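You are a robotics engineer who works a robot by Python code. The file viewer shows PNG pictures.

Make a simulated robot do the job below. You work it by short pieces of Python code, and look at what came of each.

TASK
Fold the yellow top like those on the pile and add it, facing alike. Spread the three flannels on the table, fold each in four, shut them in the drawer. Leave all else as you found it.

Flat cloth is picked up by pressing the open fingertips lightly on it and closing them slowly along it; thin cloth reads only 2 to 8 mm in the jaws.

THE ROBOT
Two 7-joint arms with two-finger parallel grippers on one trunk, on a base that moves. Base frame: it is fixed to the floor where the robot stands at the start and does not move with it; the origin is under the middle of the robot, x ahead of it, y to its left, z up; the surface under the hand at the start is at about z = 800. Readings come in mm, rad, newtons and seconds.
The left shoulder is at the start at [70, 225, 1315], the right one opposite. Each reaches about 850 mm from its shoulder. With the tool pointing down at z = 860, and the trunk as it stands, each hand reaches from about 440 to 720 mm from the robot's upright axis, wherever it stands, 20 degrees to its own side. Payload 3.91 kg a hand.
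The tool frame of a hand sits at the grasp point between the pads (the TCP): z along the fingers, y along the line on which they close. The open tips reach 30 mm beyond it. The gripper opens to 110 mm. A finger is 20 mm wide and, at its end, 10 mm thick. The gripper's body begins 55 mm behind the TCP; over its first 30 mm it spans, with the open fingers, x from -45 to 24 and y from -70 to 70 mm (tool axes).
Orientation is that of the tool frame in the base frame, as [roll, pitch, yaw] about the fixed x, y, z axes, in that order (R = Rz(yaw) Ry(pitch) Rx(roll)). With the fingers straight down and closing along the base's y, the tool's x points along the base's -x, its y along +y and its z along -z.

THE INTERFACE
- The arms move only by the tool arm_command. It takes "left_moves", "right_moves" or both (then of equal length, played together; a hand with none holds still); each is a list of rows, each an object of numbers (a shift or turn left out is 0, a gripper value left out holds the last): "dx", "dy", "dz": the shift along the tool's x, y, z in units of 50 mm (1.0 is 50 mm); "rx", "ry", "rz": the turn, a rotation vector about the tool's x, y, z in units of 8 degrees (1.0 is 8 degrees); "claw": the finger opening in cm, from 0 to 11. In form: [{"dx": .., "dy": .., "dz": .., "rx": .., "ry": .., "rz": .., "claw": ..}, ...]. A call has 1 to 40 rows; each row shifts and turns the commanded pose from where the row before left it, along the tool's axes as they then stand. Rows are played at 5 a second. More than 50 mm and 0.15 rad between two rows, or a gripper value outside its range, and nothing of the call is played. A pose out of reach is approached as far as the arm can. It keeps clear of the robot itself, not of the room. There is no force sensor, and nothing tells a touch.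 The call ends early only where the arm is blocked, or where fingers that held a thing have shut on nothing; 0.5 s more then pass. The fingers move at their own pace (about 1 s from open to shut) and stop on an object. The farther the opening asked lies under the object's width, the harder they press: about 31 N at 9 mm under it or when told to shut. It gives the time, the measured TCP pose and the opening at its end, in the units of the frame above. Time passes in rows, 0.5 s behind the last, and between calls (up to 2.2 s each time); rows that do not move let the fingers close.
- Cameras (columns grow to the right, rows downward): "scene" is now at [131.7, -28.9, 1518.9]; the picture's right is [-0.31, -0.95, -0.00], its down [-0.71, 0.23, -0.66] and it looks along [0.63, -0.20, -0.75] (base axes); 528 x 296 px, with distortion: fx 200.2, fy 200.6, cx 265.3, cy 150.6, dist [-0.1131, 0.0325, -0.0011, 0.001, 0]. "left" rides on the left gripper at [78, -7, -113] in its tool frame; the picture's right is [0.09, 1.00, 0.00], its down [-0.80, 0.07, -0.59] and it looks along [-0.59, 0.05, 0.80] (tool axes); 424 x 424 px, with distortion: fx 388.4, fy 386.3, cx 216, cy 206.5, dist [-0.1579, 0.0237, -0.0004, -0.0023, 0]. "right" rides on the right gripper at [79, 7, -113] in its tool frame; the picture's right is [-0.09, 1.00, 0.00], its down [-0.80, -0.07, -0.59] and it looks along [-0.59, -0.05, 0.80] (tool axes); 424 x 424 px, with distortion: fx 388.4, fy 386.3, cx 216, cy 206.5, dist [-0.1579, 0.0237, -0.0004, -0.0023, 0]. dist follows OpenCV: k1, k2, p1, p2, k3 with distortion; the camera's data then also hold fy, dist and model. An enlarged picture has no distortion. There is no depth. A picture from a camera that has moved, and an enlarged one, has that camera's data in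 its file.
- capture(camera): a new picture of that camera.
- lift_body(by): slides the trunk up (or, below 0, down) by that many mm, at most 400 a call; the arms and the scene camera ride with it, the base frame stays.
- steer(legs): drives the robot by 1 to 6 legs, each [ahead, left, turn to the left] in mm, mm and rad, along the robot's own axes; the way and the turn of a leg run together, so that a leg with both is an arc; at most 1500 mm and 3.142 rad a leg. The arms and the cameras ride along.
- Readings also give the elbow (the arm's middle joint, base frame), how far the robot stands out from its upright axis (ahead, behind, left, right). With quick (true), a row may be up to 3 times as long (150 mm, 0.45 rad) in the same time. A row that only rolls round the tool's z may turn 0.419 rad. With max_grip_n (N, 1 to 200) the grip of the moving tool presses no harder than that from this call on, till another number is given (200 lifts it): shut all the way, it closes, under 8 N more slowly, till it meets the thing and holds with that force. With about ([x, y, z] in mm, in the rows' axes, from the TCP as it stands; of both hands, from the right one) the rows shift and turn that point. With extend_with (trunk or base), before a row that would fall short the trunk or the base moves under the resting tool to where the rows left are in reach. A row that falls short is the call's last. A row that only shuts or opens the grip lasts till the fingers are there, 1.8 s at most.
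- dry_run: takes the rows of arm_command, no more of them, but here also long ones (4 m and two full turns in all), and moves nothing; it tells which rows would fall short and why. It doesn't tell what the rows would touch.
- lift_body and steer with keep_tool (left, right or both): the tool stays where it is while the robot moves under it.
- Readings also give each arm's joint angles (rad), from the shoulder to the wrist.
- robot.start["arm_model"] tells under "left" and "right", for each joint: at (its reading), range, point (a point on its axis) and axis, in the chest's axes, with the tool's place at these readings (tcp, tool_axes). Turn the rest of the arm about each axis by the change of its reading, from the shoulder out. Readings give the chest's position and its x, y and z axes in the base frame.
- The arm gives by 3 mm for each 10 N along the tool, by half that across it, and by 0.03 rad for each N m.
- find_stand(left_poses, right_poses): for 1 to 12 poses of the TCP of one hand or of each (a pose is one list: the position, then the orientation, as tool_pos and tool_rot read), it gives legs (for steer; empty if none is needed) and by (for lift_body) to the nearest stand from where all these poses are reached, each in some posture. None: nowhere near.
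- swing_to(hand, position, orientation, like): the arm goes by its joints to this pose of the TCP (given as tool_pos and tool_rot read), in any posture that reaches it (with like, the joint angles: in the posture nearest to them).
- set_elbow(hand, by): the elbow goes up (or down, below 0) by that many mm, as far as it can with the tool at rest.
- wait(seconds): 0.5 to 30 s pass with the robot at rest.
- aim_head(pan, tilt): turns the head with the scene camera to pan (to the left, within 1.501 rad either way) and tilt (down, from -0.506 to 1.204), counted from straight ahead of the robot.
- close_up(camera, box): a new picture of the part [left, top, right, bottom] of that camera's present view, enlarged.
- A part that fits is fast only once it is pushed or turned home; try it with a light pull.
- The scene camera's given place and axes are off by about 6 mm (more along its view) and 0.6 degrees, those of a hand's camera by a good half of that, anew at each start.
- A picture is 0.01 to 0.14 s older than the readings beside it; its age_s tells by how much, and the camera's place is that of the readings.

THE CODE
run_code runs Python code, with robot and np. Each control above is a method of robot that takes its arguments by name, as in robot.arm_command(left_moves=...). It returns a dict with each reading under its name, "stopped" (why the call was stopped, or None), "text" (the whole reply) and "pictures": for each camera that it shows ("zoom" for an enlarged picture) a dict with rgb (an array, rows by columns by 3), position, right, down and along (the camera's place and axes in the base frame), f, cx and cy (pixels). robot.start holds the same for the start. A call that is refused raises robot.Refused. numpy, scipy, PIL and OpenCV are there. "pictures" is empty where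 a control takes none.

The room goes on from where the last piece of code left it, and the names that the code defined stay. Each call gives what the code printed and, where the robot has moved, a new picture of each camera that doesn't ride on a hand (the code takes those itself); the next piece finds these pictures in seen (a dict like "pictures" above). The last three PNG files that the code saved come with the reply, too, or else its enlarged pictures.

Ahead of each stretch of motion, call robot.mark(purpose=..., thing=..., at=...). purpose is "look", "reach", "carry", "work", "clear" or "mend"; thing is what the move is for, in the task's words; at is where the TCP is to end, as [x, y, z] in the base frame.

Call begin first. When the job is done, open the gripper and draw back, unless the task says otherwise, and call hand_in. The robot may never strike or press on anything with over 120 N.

Request:
begin()

```text
The code runs in /workdir/runs/start0.
t: 0.0
left_tool_pos: [372.1, -51.9, 965.5]
left_tool_rot: [3.14, 0.0, 3.142]
left_opening: 110.0
left_joint angles: [0.157, -0.089, -0.778, 1.833, 0.11, -2.005, 0.681]
left_elbow: [130.0, 184.0, 1023.0]
right_tool_pos: [293.4, -419.5, 1073.5]
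right_tool_rot: [3.14, -0.002, 3.142]
right_opening: 110.0
right_joint angles: [0.339, 2.121, -0.572, 2.304, -1.091, 0.264, 2.121]
right_elbow: [37.0, -486.0, 1459.0]
trunk travel left (down, up): [-810.0, 130.0]
robot x, y, heading: [1.9, 0.1, 0.003]
stands out: [420.0, 260.0, 280.0, 570.0]
chest position: [3.1, -2.8, 1314.5]
chest axes: [[1.0, 0.0, -0.0023], [0.0, 1.0, 0.0022], [0.0023, -0.0022, 1.0]]
head pan, tilt: [-0.316, 0.848]
at 0 s; pictures: scene
```

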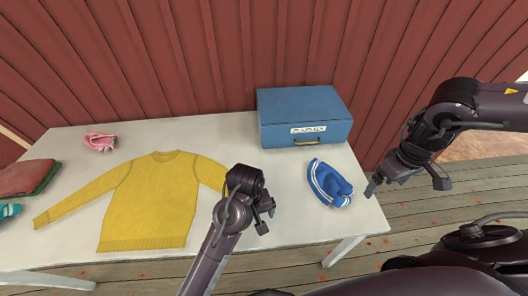

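```python
print(robot.start.keys())
for k,v in robot.start.items():
    if k not in('pictures',): print(k,v)
p=robot.start['pictures']['scene']
print({k:v for k,v in p.items() if k!='rgb'})
from PIL import Image
Image.fromarray(p['rgb']).resize((1584,888),Image.LANCZOS).save('s0.png')
r=robot.close_up(camera='scene',box=[0,120,130,240])
Image.fromarray(r['pictures']['zoom']['rgb']).save('z1.png')
print({k:v for k,v in r['pictures']['zoom'].items() if k!='rgb'}, r['pictures']['zoom']['rgb'].shape)
r=robot.close_up(camera='scene',box=[240,70,400,230])
Image.fromarray(r['pictures']['zoom']['rgb']).save('z2.png')
```

```text
dict_keys(['stopped', 'text', 't', 'left_tool_pos', 'left_tool_rot', 'left_opening', 'left_joint angles', 'left_elbow', 'right_tool_pos', 'right_tool_rot', 'right_opening', 'right_joint angles', 'right_elbow', 'trunk travel left (down, up)', 'robot x, y, heading', 'stands out', 'chest position', 'chest axes', 'head pan, tilt', 'pictures', 'arm_model'])
stopped None
text t: 0.0
left_tool_pos: [372.1, -51.9, 965.5]
left_tool_rot: [3.14, 0.0, 3.142]
left_opening: 110.0
left_joint angles: [0.157, -0.089, -0.778, 1.833, 0.11, -2.005, 0.681]
left_elbow: [130.0, 184.0, 1023.0]
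right_tool_pos: [293.4, -419.5, 1073.5]
right_tool_rot: [3.14, -0.002, 3.142]
right_opening: 110.0
right_joint angles: [0.339, 2.121, -0.572, 2.304, -1.091, 0.264, 2.121]
right_elbow: [37.0, -486.0, 1459.0]
trunk travel left (down, up): [-810.0, 130.0]
robot x, y, heading: [1.9, 0.1, 0.003]
stands out: [420.0, 260.0, 280.0, 570.0]
chest position: [3.1, -2.8, 1314.5]
chest axes: [[1.0, 0.0, -0.0023], [0.0, 1.0, 0.0022], [0.0023, -0.0022, 1.0]]
head pan, tilt: [-0.316, 0.848]
t 0.0
left_tool_pos [372.1, -51.9, 965.5]
left_tool_rot [3.14, 0.0, 3.142]
left_opening 110.0
left_joint angles [0.157, -0.089, -0.778, 1.833, 0.11, -2.005, 0.681]
left_elbow [130.0, 184.0, 1023.0]
right_tool_pos [293.4, -419.5, 1073.5]
right_tool_rot [3.14, -0.002, 3.142]
right_opening 110.0
right_joint angles [0.339, 2.121, -0.572, 2.304, -1.091, 0.264, 2.121]
right_elbow [37.0, -486.0, 1459.0]
trunk travel left (down, up) [-810.0, 130.0]
robot x, y, heading [1.9, 0.1, 0.003]
stands out [420.0, 260.0, 280.0, 570.0]
chest position [3.1, -2.8, 1314.5]
chest axes [[1.0, 0.0, -0.0023], [0.0, 1.0, 0.0022], [0.0023, -0.0022, 1.0]]
head pan, tilt [-0.316, 0.848]
arm_model {'left': {'at': [0.15638, -0.08884, -0.77789, 1.83242, 0.10996, -2.00591, 0.68085], 'range': [[-1.15192, 2.96706], [-0.40143, 2.56563], [-2.56563, 2.56563], [0.03491, 2.51327], [-1.46608, 1.46608], [-2.00713, 2.00713], [-3.00197, 3.00197]], 'point': [[66.9, 157.8, 0.0], [66.9, 227.8, -0.1], [81.1, 219.7, -88.6], [128.0, 186.6, -291.6], [314.0, -4.4, -188.9], [366.7, -47.1, -156.9], [367.0, -47.3, -211.9]], 'axis': [[0.0, -1.0, 0.0022], [0.9874, 0.0003, 0.158], [-0.1574, 0.0908, 0.9833], [-0.7029, -0.7097, -0.047], [-0.3315, 0.2684, 0.9045], [-0.6296, -0.7769, -0.0002], [-0.0044, 0.0034, 1.0]], 'slides': [False, False, False, False, False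, False, False], 'tcp': [367.6, -47.7, -346.9], 'tool_axes': [[-1.0, 0.0002, -0.0044], [0.0003, 1.0, -0.0034], [0.0044, -0.0034, -1.0]]}, 'right': {'at': [0.33894, 2.12058, -0.57212, 2.30383, -1.09101, 0.26354, 2.12058], 'range': [[-1.15192, 2.96706], [-0.40143, 2.56563], [-2.56563, 2.56563], [0.03491, 2.51327], [-1.46608, 1.46608], [-2.00713, 2.00713], [-3.00197, 3.00197]], 'point': [[66.9, -152.2, 0.7], [66.9, -222.2, 0.8], [51.2, -298.8, 45.3], [33.4, -483.3, 146.0], [277.4, -397.3, 24.6], [287.8, -414.3, -47.7], [287.9, -414.4, -102.7]], 'axis': [[0.0, -1.0, 0.0022], [-0.9423, -0.0007, -0.3346], [-0.1748, -0.8516, 0.4942], [0.2703, 0.4411, 0.8558], [0.5035, -0.8224, 0.2648], [0.8527, 0.5223, 0.0008], [0.003, -0.0034, -1.0]], 'slides': [False, False, False, False, False, False, False], 'tcp': [288.3, -414.9, -237.7], 'tool_axes': [[-1.0, 0.0002, -0.003], [0.0002, 1.0, -0.0034], [0.003, -0.0034, -1.0]]}}
{'position': array([ 131.7,  -28.9, 1518.9]), 'right': array([-0.3115, -0.9503, -0.0013]), 'down': array([-0.7138,  0.2349, -0.6598]), 'along': array([ 0.6273, -0.2045, -0.7515]), 'f': 200.2, 'cx': 265.3, 'cy': 150.6, 'fy': 200.6, 'dist': array([-0.1131,  0.0325, -0.0011,  0.001 ,  0.    ]), 'model': 'radial', 'age_s': 0.117}
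{'position': array([ 131.7,  -28.9, 1518.9]), 'right': array([-0.3115, -0.9503, -0.0013]), 'down': array([-0.7138,  0.2349, -0.6598]), 'along': array([ 0.6273, -0.2045, -0.7515]), 'f': 446.5, 'cx': 664.4, 'cy': 74.3, 'age_s': 0.117} (296, 528, 3)
at 0 s; pictures: s0.png, z1.png, z2.png
```

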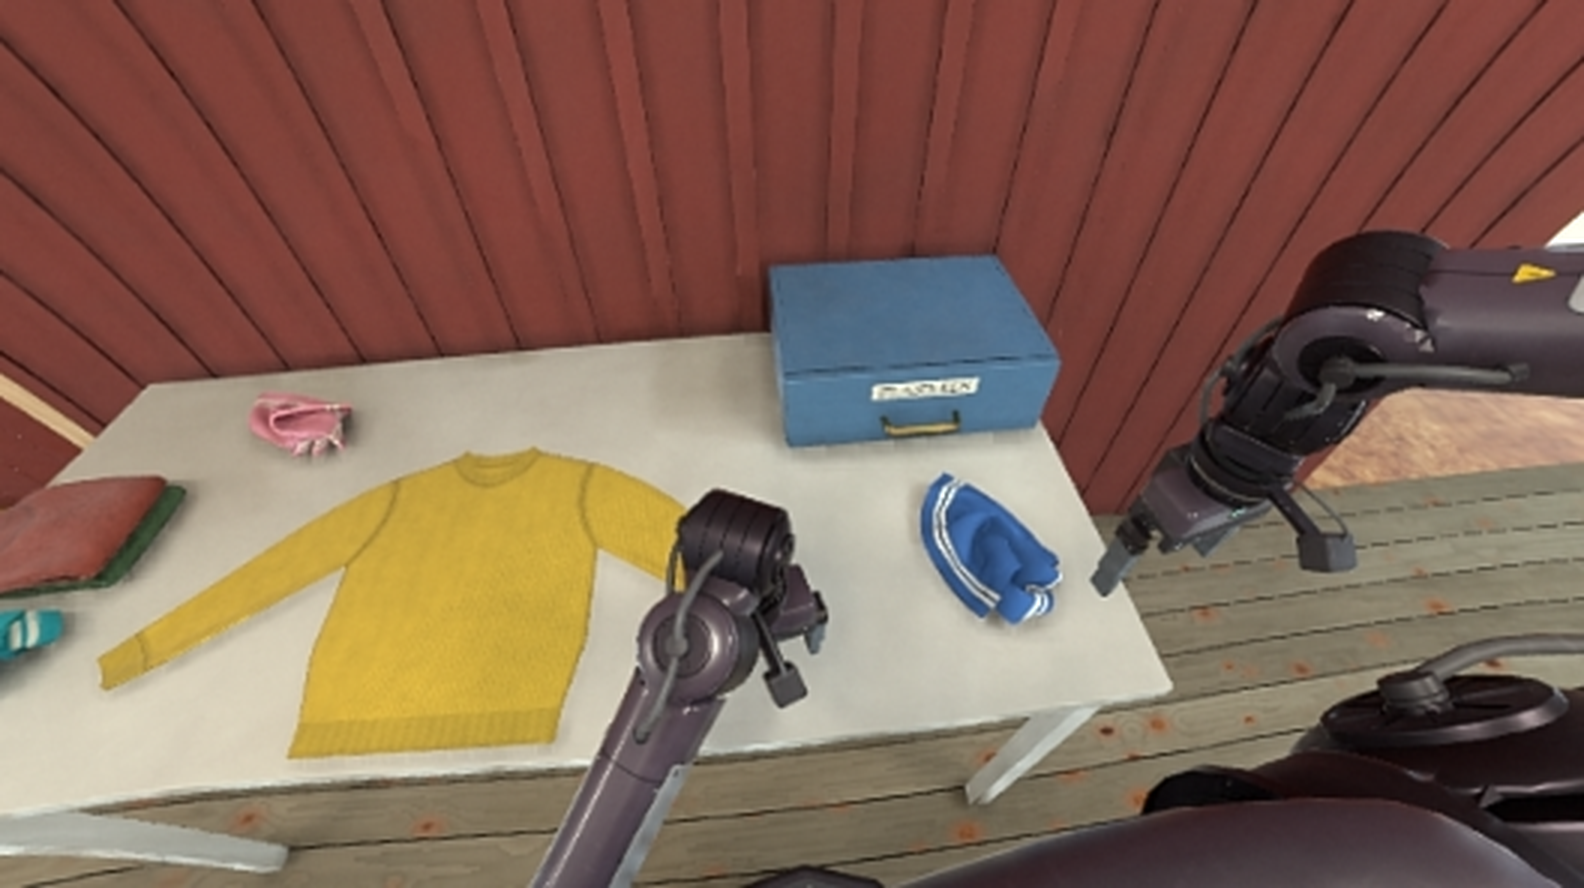

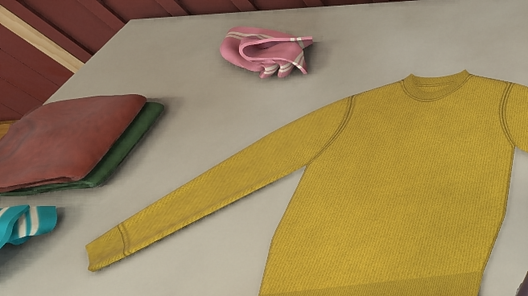

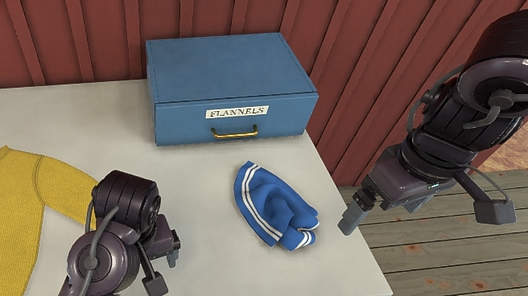

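```python
import cv2, numpy as np
from scipy.spatial.transform import Rotation as Ro
np.set_printoptions(precision=1,suppress=True,linewidth=160)
def Kd(p):
    K=np.array([[p['f'],0,p['cx']],[0,p.get('fy',p['f']),p['cy']],[0,0,1.]])
    return K,np.array(p.get('dist',np.zeros(5)),float)
def ray(p,u,v):
    K,d=Kd(p)
    x=cv2.undistortPointsIter(np.array([[[u,v]]],float),K,d,None,None,(3,100,1e-9))[0,0]
    return np.array(p['right'])*x[0]+np.array(p['down'])*x[1]+np.array(p['along'])
def unp(p,u,v,z=800):
    r=ray(p,u,v);o=np.array(p['position']);return o+r*(z-o[2])/r[2]
def proj(p,P):
    P=np.asarray(P,float);sh=P.shape[:-1];Q=P.reshape(-1,3)-p['position']
    K,d=Kd(p)
    z=Q@p['along'];x=Q@p['right']/z;y=Q@p['down']/z
    r2=x*x+y*y;k=1+d[0]*r2+d[1]*r2*r2
    xd=x*k+2*d[2]*x*y+d[3]*(r2+2*x*x);yd=y*k+d[2]*(r2+2*y*y)+2*d[3]*x*y
    uv=np.stack([K[0,0]*xd+K[0,2],K[1,1]*yd+K[1,2]],-1)
    uv[(z<=0)|(r2>(3.5 if p['f']<250 else 1.2) if np.any(d) else z<=0)]=-1e4
    return uv.reshape(*sh,2)
def ortho(ps,x0,x1,y0,y1,z=800,s=1.0,grid=50,name=None,pts=None):
    # top view: up = +x, left = +y
    if isinstance(ps,dict): ps=[ps]
    xs=np.arange(x1,x0,-1/s);ys=np.arange(y1,y0,-1/s)
    X,Y=np.meshgrid(xs,ys,indexing='ij');P=np.stack([X,Y,np.full_like(X,z)],-1)
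    out=np.zeros(X.shape+(3,),np.uint8)
    for p in ps:
        uv=proj(p,P).astype(np.float32);h,w=p['rgb'].shape[:2]
        im=cv2.remap(np.ascontiguousarray(p['rgb']),uv[...,0],uv[...,1],cv2.INTER_CUBIC)
        m=(uv[...,0]>=0)&(uv[...,0]<=w-1)&(uv[...,1]>=0)&(uv[...,1]<=h-1)
        out[m]=im[m]
    if grid:
        ov=out.copy()
        for x in range(int(np.ceil(x0/grid)*grid),int(x1)+1,grid):
            r=int(round((x1-x)*s));cv2.line(ov,(0,r),(out.shape[1],r),(0,0,0),1)
        for y in range(int(np.ceil(y0/grid)*grid),int(y1)+1,grid):
            c=int(round((y1-y)*s));cv2.line(ov,(c,0),(c,out.shape[0]),(0,0,0),1)
        out=cv2.addWeighted(ov,0.25,out,0.75,0)
        st=grid if grid*s>=45 else 2*grid
        for x in range(int(np.ceil(x0/st)*st),int(x1)+1,st):
            r=int(round((x1-x)*s));cv2.putText(out,str(x),(2,r+4),0,0.42,(255,0,255),1,cv2.LINE_AA)
        for y in range(int(np.ceil(y0/st)*st),int(y1)+1,st):
            c=int(round((y1-y)*s));cv2.putText(out,str(y),(c-14,12),0,0.42,(255,0,255),1,cv2.LINE_AA)
    if pts is not None:
        for q in pts: cv2.circle(out,(int(round((y1-q[1])*s)),int(round((x1-q[0])*s))),4,(255,0,0),1)
    if name: Image.fromarray(out).save(name)
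    return out
def zoom(box,cam='scene',name=None,up=2):
    z=robot.close_up(camera=cam,box=[int(b) for b in box])['pictures']['zoom']
    if name: Image.fromarray(z['rgb']).resize((z['rgb'].shape[1]*up,z['rgb'].shape[0]*up),Image.LANCZOS).save(name)
    return z
def cap(cam='scene',name=None,up=2):
    z=robot.capture(camera=cam)['pictures'][cam]
    if name: Image.fromarray(z['rgb']).resize((z['rgb'].shape[1]*up,z['rgb'].shape[0]*up),Image.LANCZOS).save(name)
    return z
P0=robot.start['pictures']['scene']
def tiles(step=(132,74),size=(150,86),cam='scene',box=(0,0,528,296)):
    out=[]
    for v in range(box[1],box[3]-10,step[1]):
        for u in range(box[0],box[2]-10,step[0]):
            u0=max(0,min(u-9,528-size[0]));v0=max(0,min(v-6,296-size[1]))
            out.append(zoom([u0,v0,u0+size[0],v0+size[1]],cam))
    return out
T0=tiles()
robot.mark(purpose='look',thing='pile',at=[372,-52,965])
r=robot.aim_head(pan=0.6,tilt=0.85)
print(r['text'])
P1=cap('scene','s1.png',3)
T1=tiles()
ortho([P0]+T0,100,1200,-700,1300,s=0.8,name='o0.png')
ortho([P1]+T1,100,1200,-400,1500,s=0.8,name='o1.png')
```

```text
t: 1.6
left_tool_pos: [372.3, -51.8, 965.2]
left_tool_rot: [3.14, -0.002, 3.142]
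left_opening: 110.0
left_joint angles: [0.157, -0.089, -0.777, 1.831, 0.11, -2.007, 0.681]
left_elbow: [131.0, 184.0, 1023.0]
right_tool_pos: [293.3, -419.9, 1073.6]
right_tool_rot: [3.14, -0.003, 3.142]
right_opening: 110.0
right_joint angles: [0.339, 2.121, -0.572, 2.302, -1.091, 0.265, 2.119]
right_elbow: [37.0, -486.0, 1459.0]
trunk travel left (down, up): [-810.0, 130.0]
robot x, y, heading: [1.9, 0.1, 0.003]
stands out: [420.0, 260.0, 280.0, 570.0]
chest position: [3.1, -2.8, 1314.5]
chest axes: [[1.0, 0.0, -0.0024], [0.0, 1.0, 0.0021], [0.0024, -0.0021, 1.0]]
head pan, tilt: [0.602, 0.85]
at 2 s; pictures: scene, s1.png, o0.png, o1.png
```

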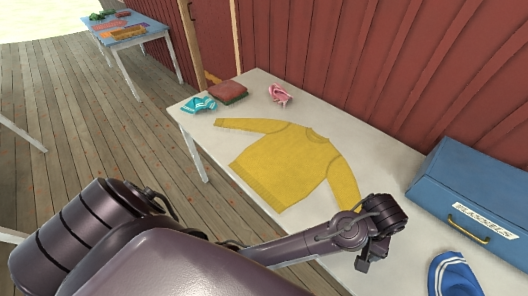

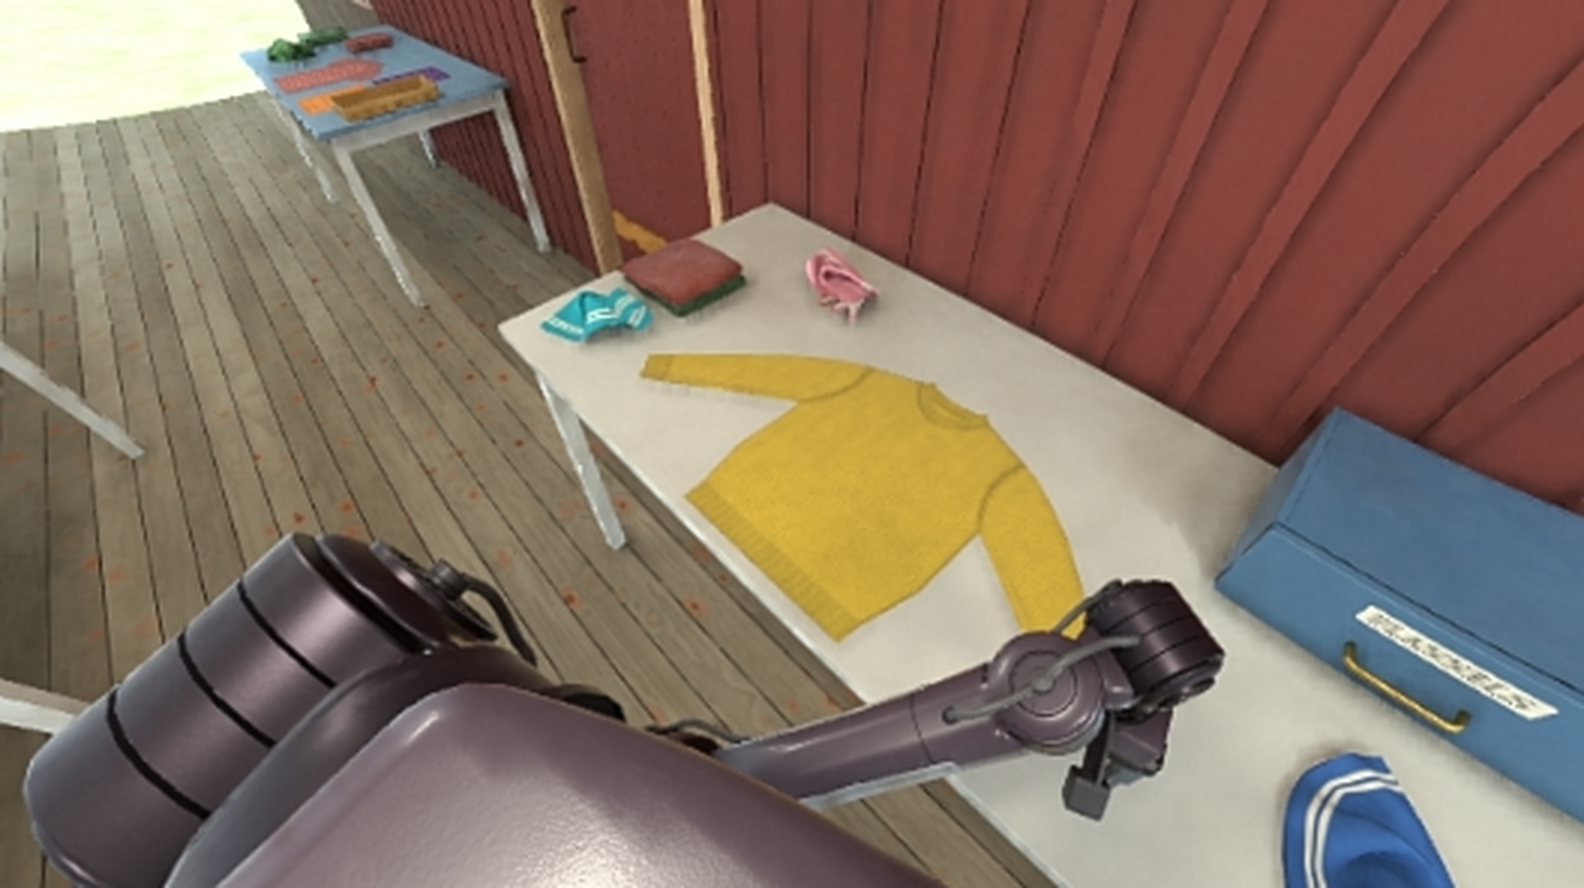

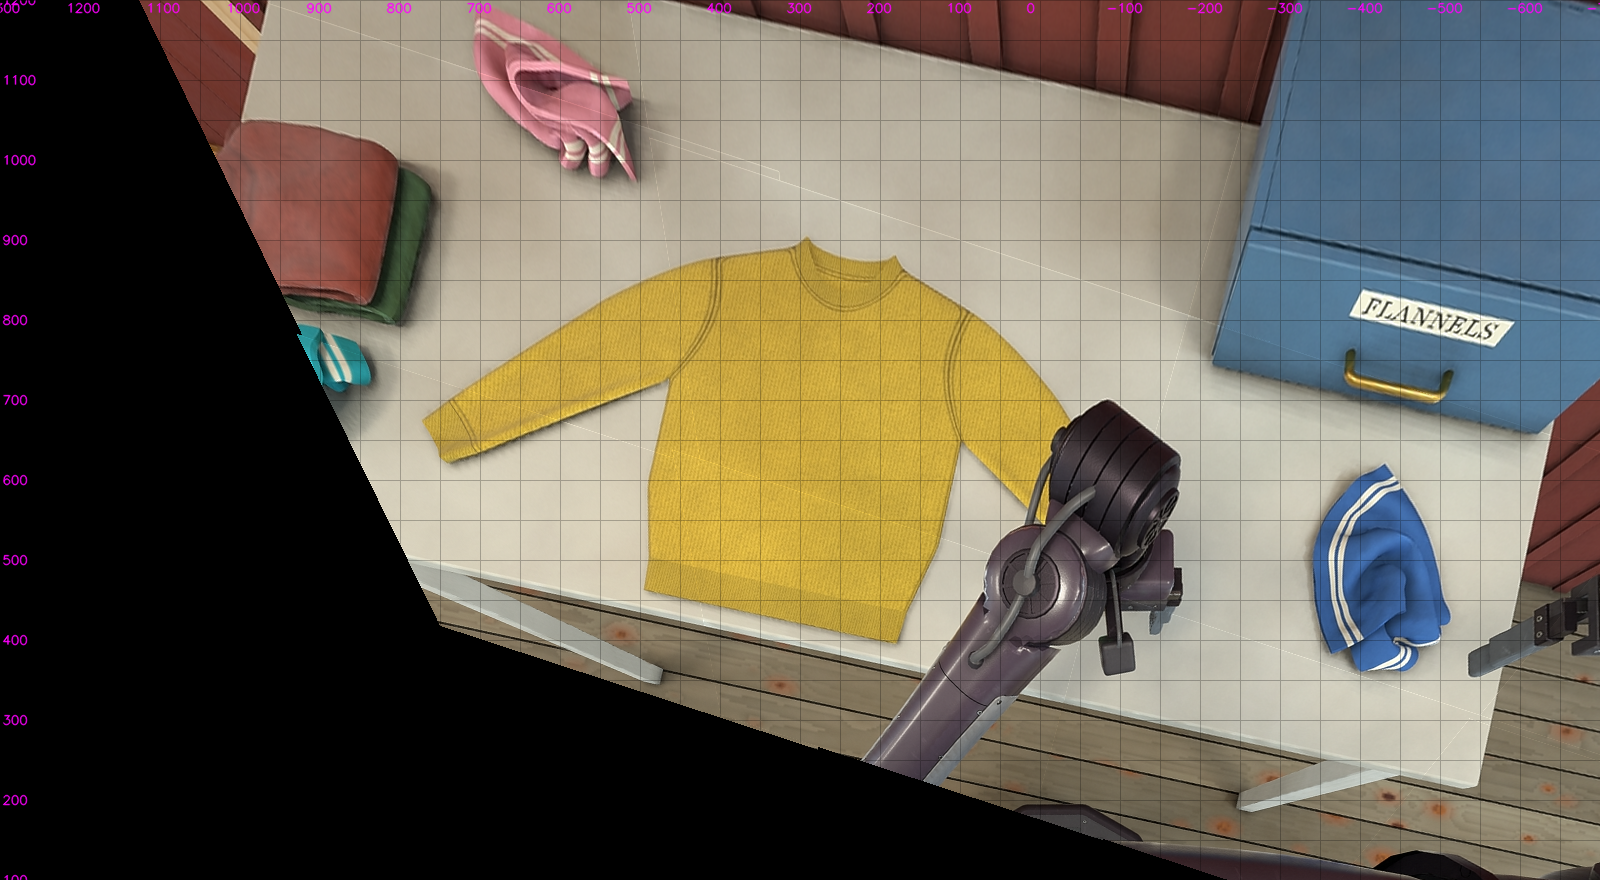

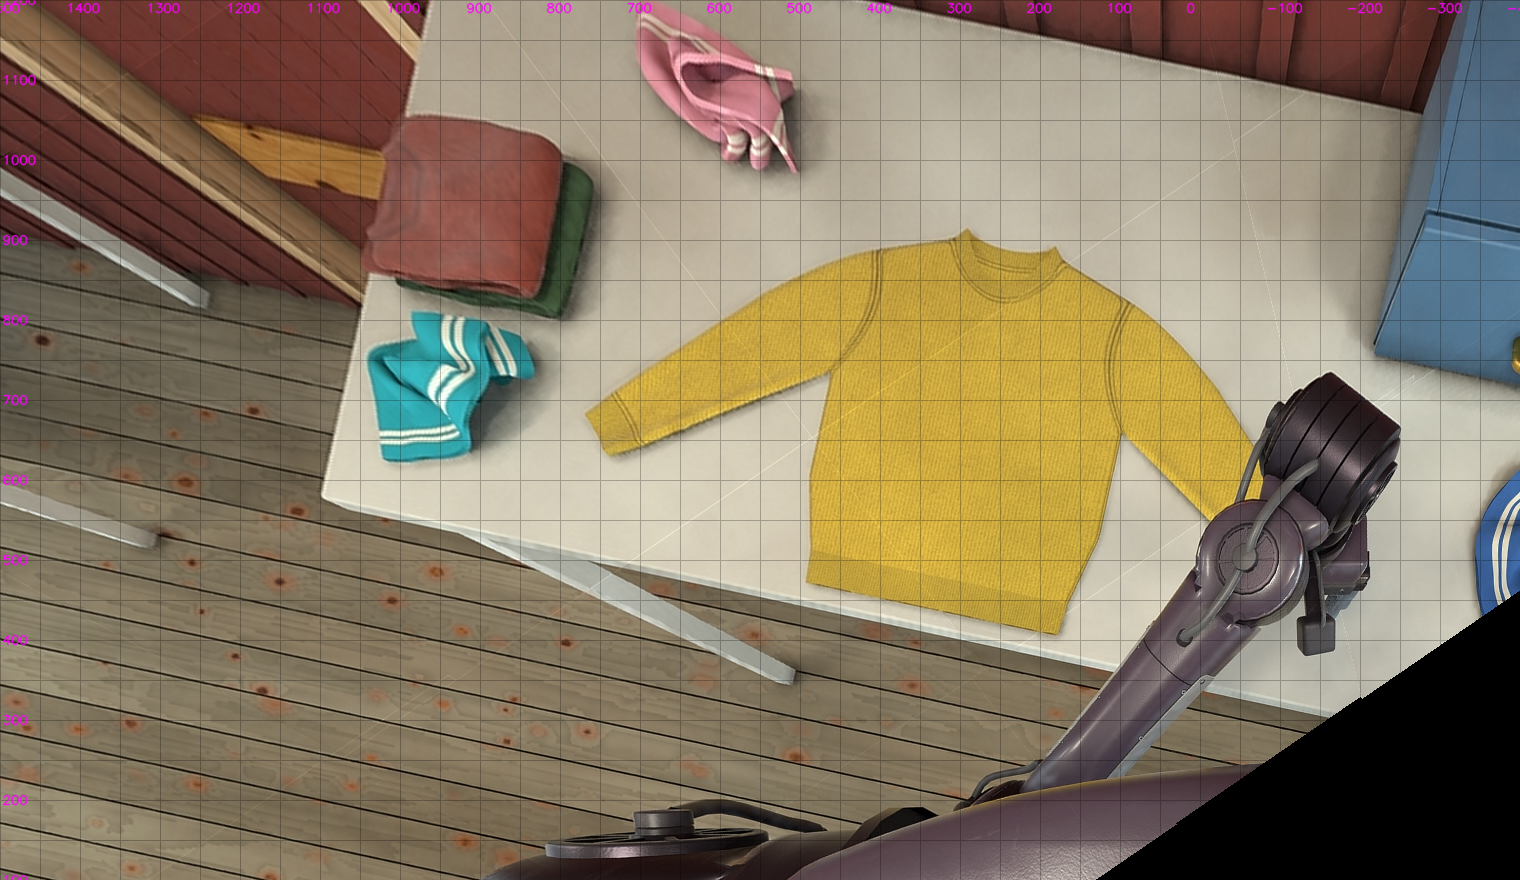

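```python
z=zoom([200,72,256,110],name='z1.png',up=3)
z2=zoom([175,88,231,122],name='z2.png',up=2)
z3=zoom([255,76,305,112],name='z3.png',up=2)
```

```text
at 2 s; pictures: z1.png, z2.png, z3.png
```

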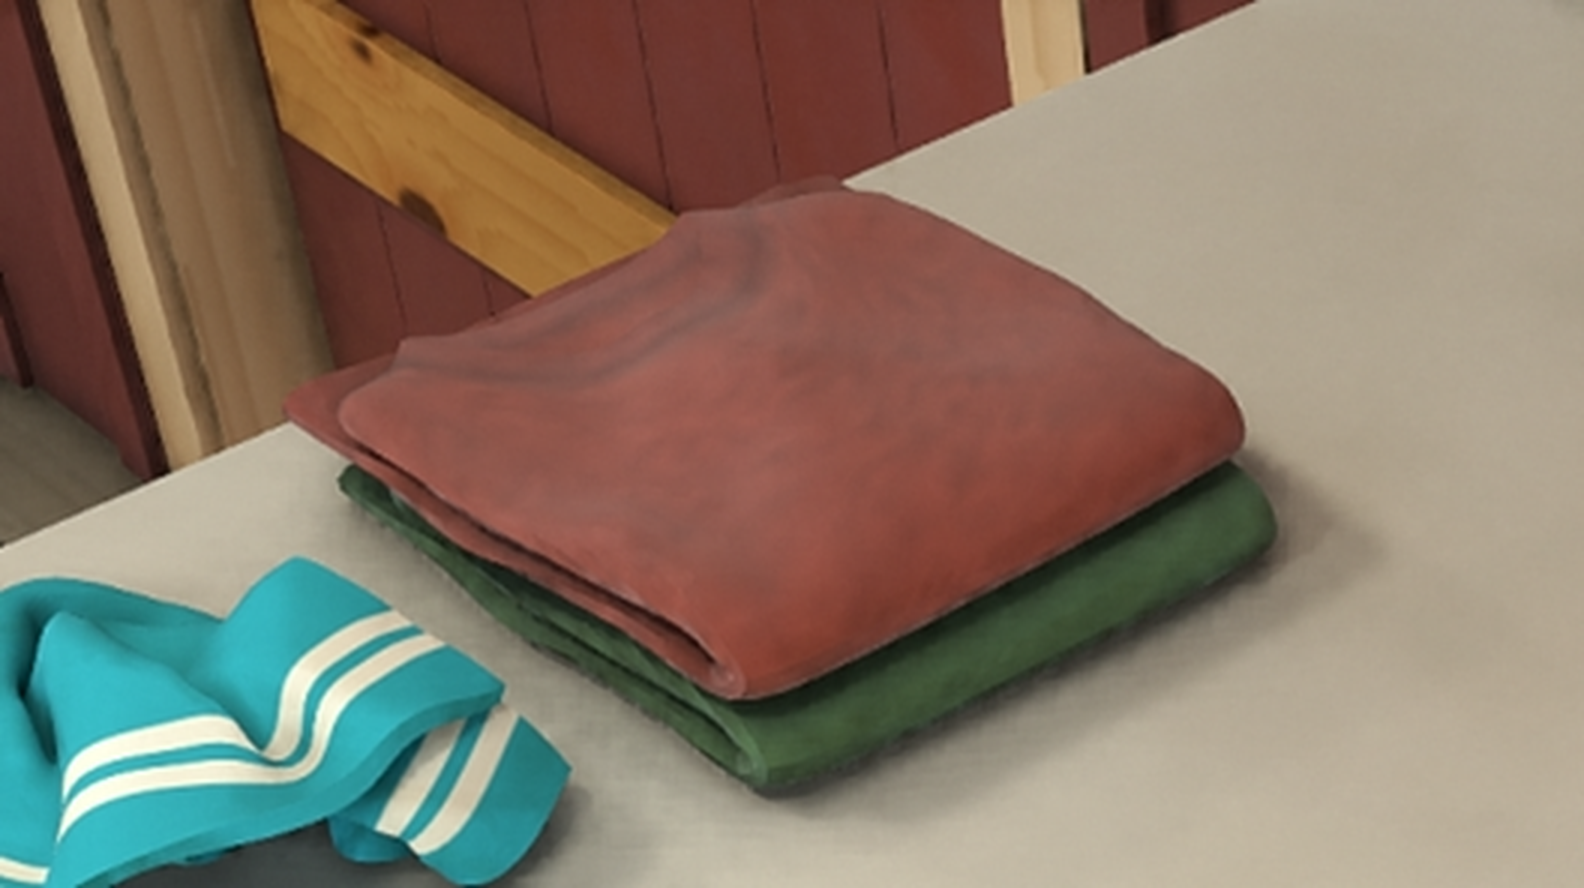

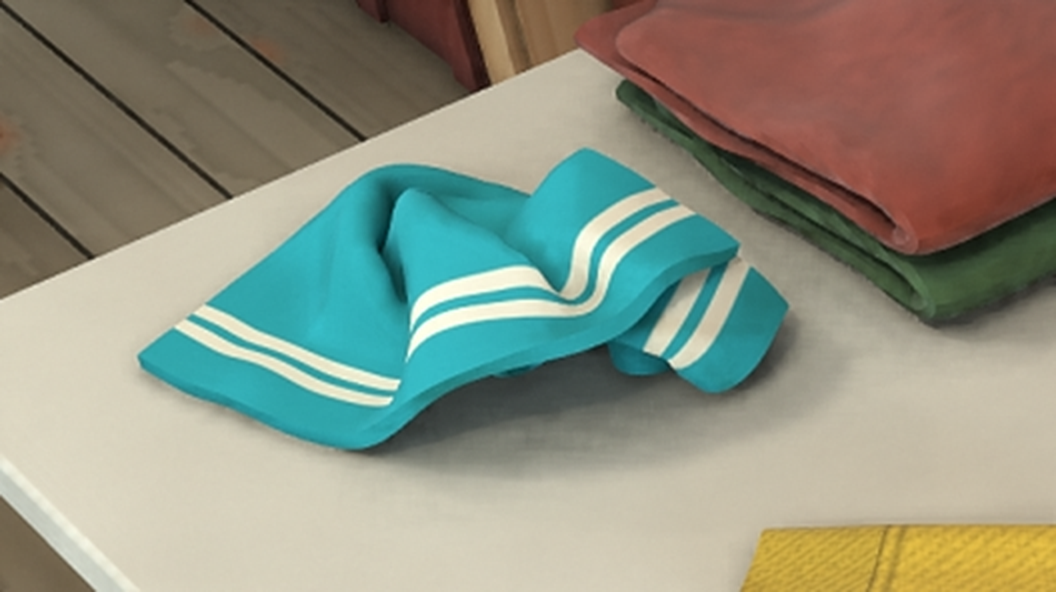

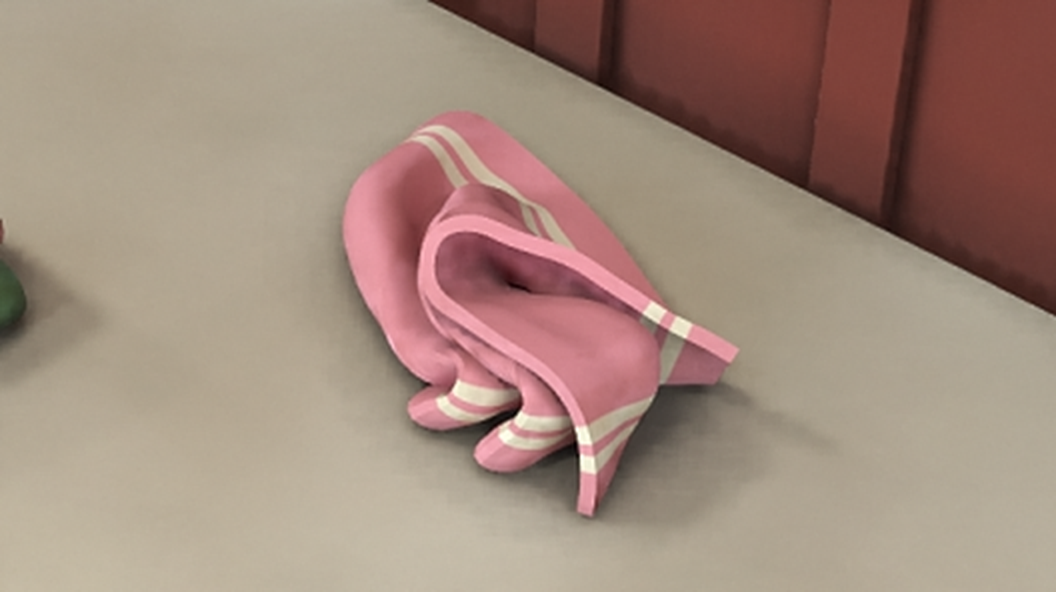

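```python
TH=-0.217
RT=Ro.from_euler('z',TH).as_matrix()   # table frame -> base frame
def t2b(p): return RT@np.asarray(p,float)
def b2t(p): return RT.T@np.asarray(p,float)
def camT(p):
    q=dict(p)
    for k in('position','right','down','along'): q[k]=b2t(p[k])
    return q
def orthoT(ps,*a,**k):
    if isinstance(ps,dict): ps=[ps]
    return ortho([camT(p) for p in ps],*a,**k)
def unpT(p,u,v,z=800): return b2t(unp(p,u,v,z))
AM=robot.start['arm_model']
def fk(h,q,full=False):
    m=AM[h];R=np.eye(3);t=np.zeros(3);pts=[];axs=[]
    for i in range(7):
        a=np.array(m['axis'][i]);a=a/np.linalg.norm(a);p=np.array(m['point'][i])
        pts.append(R@p+t);axs.append(R@a)
        th=q[i]-m['at'][i];Kx=np.array([[0,-a[2],a[1]],[a[2],0,-a[0]],[-a[1],a[0],0]])
        Ri=np.eye(3)+np.sin(th)*Kx+(1-np.cos(th))*Kx@Kx
        t=R@(p-Ri@p)+t;R=R@Ri
    P=R@np.array(m['tcp'])+t;Rt=R@np.array(m['tool_axes']).T
    return (P,Rt,np.array(pts),np.array(axs)) if full else (P,Rt)
def ik(h,P,R,q0,it=60):
    rg=np.array(AM[h]['range']);q=np.array(q0,float)
    for k in range(it):
        p,r,pts,axs=fk(h,q,True)
        e=np.r_[(P-p)/300,Ro.from_matrix(R@r.T).as_rotvec()]
        if np.linalg.norm(e)<1e-3: return q,True
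        J=np.vstack([np.cross(axs,p-pts).T/300,axs.T])
        w=np.ones(7)
        for _ in range(2):
            Jw=J*w;dq=w*(Jw.T@np.linalg.solve(Jw@Jw.T+1e-3*np.eye(6),e))
            w=np.where(((q<=rg[:,0]+1e-6)&(dq<0))|((q>=rg[:,1]-1e-6)&(dq>0)),0,w)
        dq*=min(1,0.4/(np.abs(dq).max()+1e-9))
        q=np.clip(q+dq,rg[:,0],rg[:,1])
    return q,False
def Rtool(yaw=0,lean=0,ldir=0):
    # fingers down; yaw(deg): heading of tool -x (camera is on the opposite side); lean(deg): fingers point toward heading ldir
    R0=np.diag([-1.,1,-1])
    ax=np.array([np.sin(np.radians(ldir)),-np.cos(np.radians(ldir)),0])
    return Ro.from_rotvec(ax*np.radians(lean)).as_matrix()@Ro.from_euler('z',yaw,degrees=True).as_matrix()@R0
rng=np.random.default_rng(0)
def sols(h,P,R,n=12):
    rg=np.array(AM[h]['range']);out=[]
    for i in range(n):
        q0=rg[:,0]+(rg[:,1]-rg[:,0])*(0.15+0.7*rng.random(7))
        q,ok=ik(h,np.array(P,float),R,q0,40)
        if ok: out.append((np.min(np.minimum(q-rg[:,0],rg[:,1]-q)),q))
    out.sort(key=lambda a:-a[0]);return out
for h in('left','right'):
    print(h,fk(h,np.zeros(7),True))
import time;t=time.time()
for dz in(-485,-385):
  print('dz',dz)
  for x in(750,700,600,500,400,300,250,200):
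    row=[]
    for y in(400,300,200,100,0,-100):
        s=sols('left',[x,y,dz],Rtool(),6);row.append('%.2f'%s[0][0] if s else ' -- ')
    print(x,row)
print(time.time()-t)
orthoT([P1]+T1,300,1120,-100,1250,s=1.15,name='o1.png')
print(robot.capture(camera='left')['pictures']['left'].keys())
L0=cap('left','l.png');R0=cap('right','r.png')
```

```text
left (array([  69. ,  226.1, -850.1]), array([[-1.,  0.,  0.],
       [-0.,  1., -0.],
       [-0., -0., -1.]]), array([[  66.9,  157.8,    0. ],
       [  66.9,  227.8,   -0.1],
       [  67.2,  227.7,  -90.1],
       [  87.7,  227.2, -300.1],
       [  68.3,  226.6, -585.1],
       [  68.5,  226.4, -660.1],
       [  68.7,  226.4, -715.1]]), array([[ 0., -1.,  0.],
       [ 1., -0.,  0.],
       [-0.,  0.,  1.],
       [ 0., -1.,  0.],
       [ 1.,  0.,  0.],
       [ 0., -1.,  0.],
       [-0.,  0.,  1.]]))
right (array([  68.9, -223.9, -849.2]), array([[-1.,  0.,  0.],
       [ 0.,  1., -0.],
       [-0., -0., -1.]]), array([[  66.9, -152.2,    0.7],
       [  66.9, -222.2,    0.8],
       [  67.1, -222.4,  -89.2],
       [  87.6, -222.8, -299.1],
       [  68.2, -223.4, -584.2],
       [  68.3, -223.5, -659.2],
       [  68.6, -223.6, -714.2]]), array([[ 0., -1.,  0.],
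       [-1.,  0., -0.],
       [ 0., -0., -1.],
       [-0., -1.,  0.],
       [-1.,  0., -0.],
       [-0., -1.,  0.],
       [ 0., -0., -1.]]))
dz -485
750 [' -- ', ' -- ', ' -- ', ' -- ', ' -- ', ' -- ']
700 [' -- ', ' -- ', ' -- ', ' -- ', ' -- ', ' -- ']
600 ['0.62', '0.51', '0.52', '0.37', '0.16', ' -- ']
500 ['0.42', '0.39', '0.16', '0.34', '0.26', '0.00']
400 ['0.36', ' -- ', '0.23', '0.00', '0.36', '0.20']
300 ['0.61', '0.15', '0.44', ' -- ', '0.37', '0.35']
250 ['0.40', '0.36', '0.40', '0.03', '0.39', '0.37']
200 ['0.18', '0.31', '0.12', '0.37', '0.41', '0.36']
dz -385
750 [' -- ', ' -- ', ' -- ', ' -- ', ' -- ', ' -- ']
700 [' -- ', ' -- ', ' -- ', ' -- ', ' -- ', ' -- ']
600 ['0.05', '0.25', '0.24', '0.27', '0.13', ' -- ']
500 ['0.15', '0.09', '0.10', '0.32', '0.22', '0.06']
400 ['0.22', '0.08', '0.08', '0.06', '0.02', '0.15']
300 ['0.09', '0.13', '0.00', '0.06', '0.08', '0.05']
250 ['0.27', '0.15', '0.07', '0.16', '0.33', '0.10']
200 ['0.18', '0.00', '0.01', '0.08', '0.00', '0.08']
4.097074270248413
dict_keys(['position', 'right', 'down', 'along', 'f', 'cx', 'cy', 'fy', 'dist', 'model', 'age_s', 'rgb'])
at 2 s; pictures: o1.png, l.png, r.png
```

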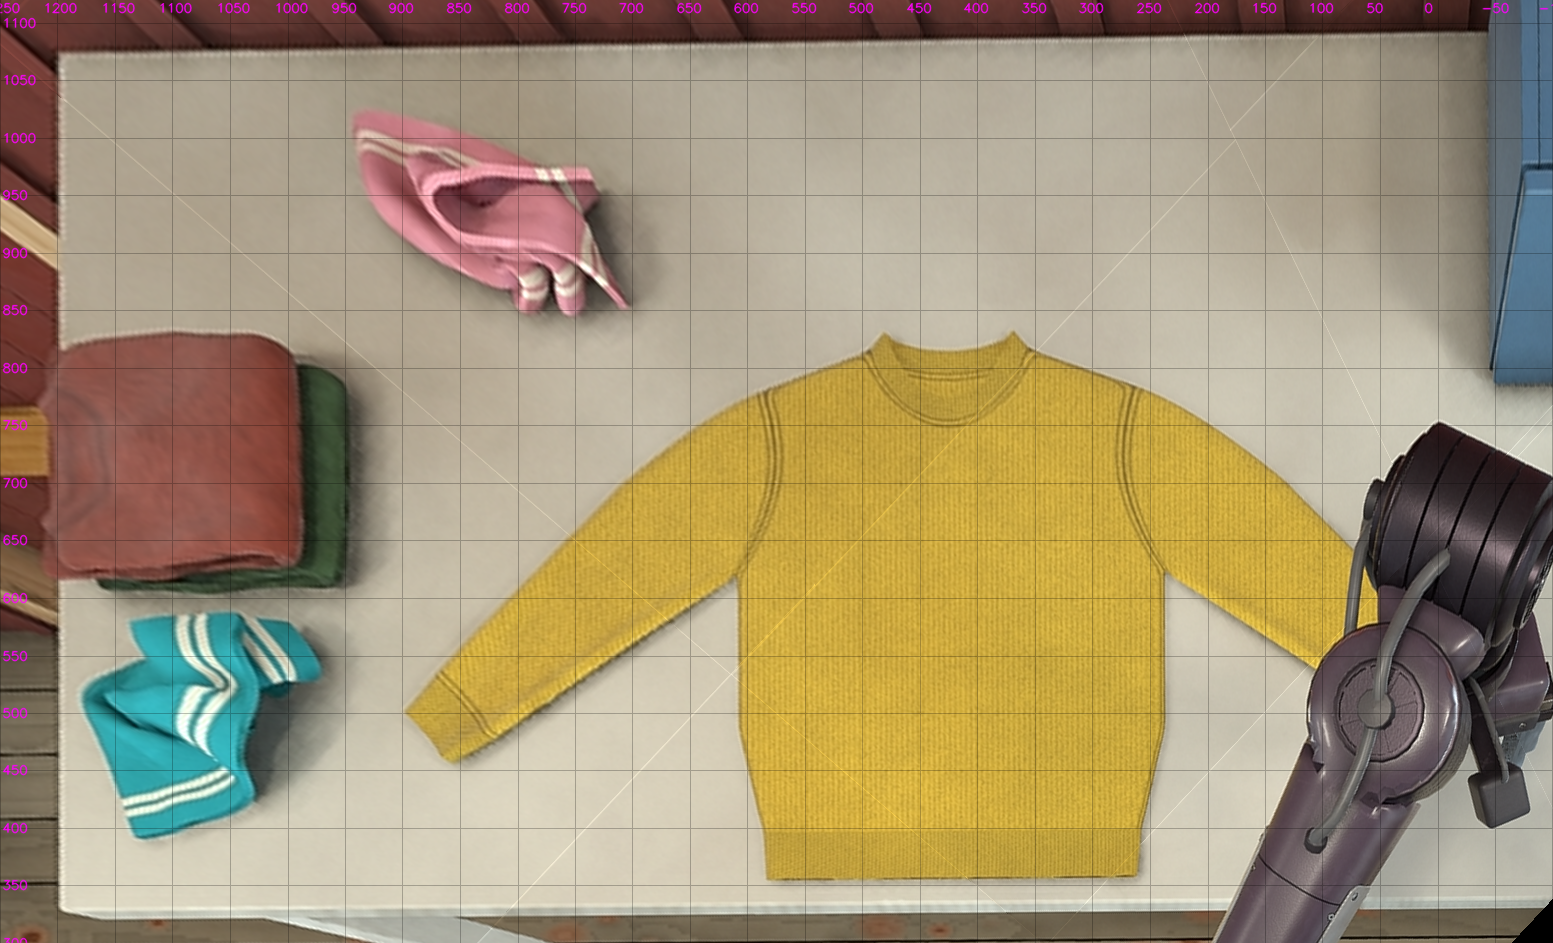

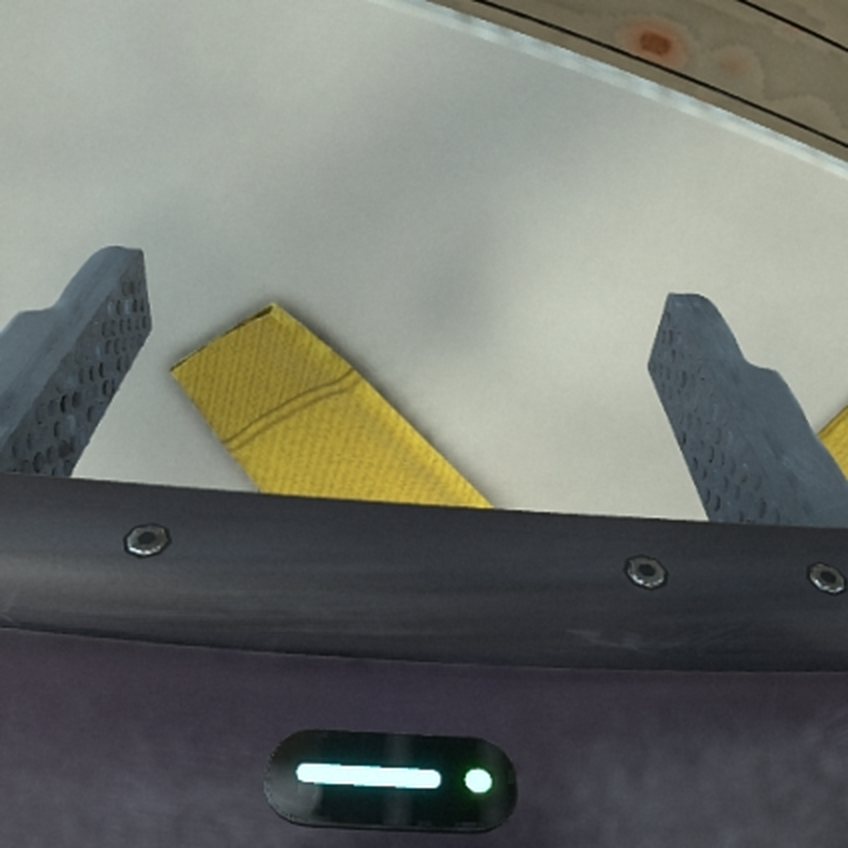

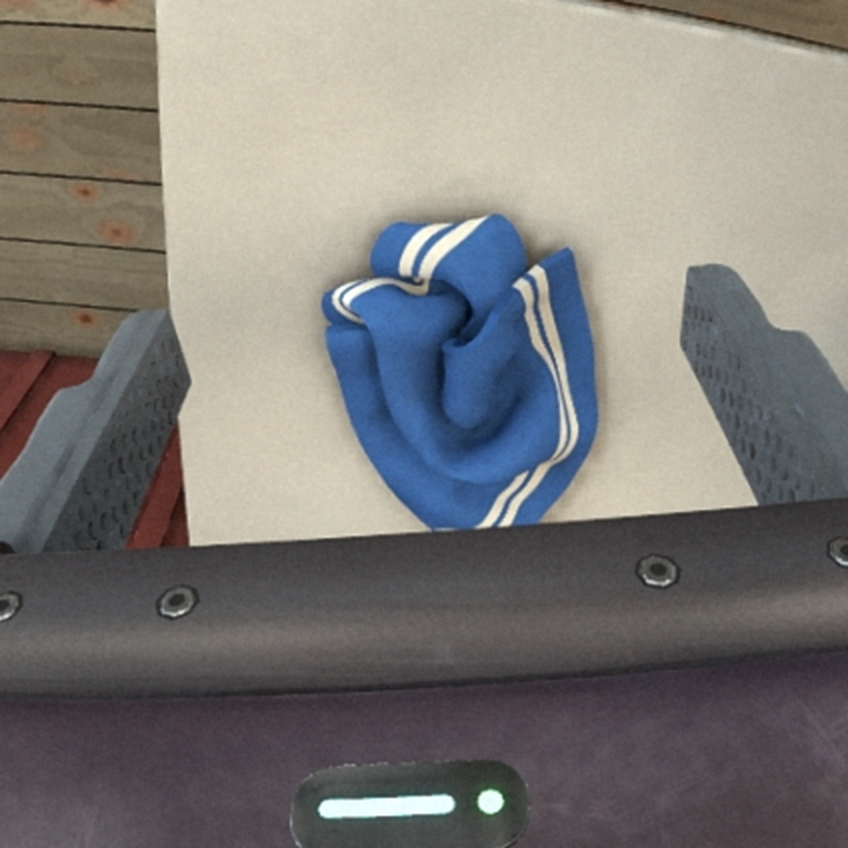

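```python
zc=zoom([70,135,200,265],'left','z1.png',2)
zn=zoom([295,118,345,150],'scene','z2.png',2)
a=orthoT([P0]+T0,300,700,-550,300,s=1.0)
b=orthoT([R0,L0],300,700,-550,300,s=1.0)
Image.fromarray(np.vstack([a,b])).resize((1275,1200)).save('o.png')
```

```text
at 2 s; pictures: z1.png, z2.png, o.png
```

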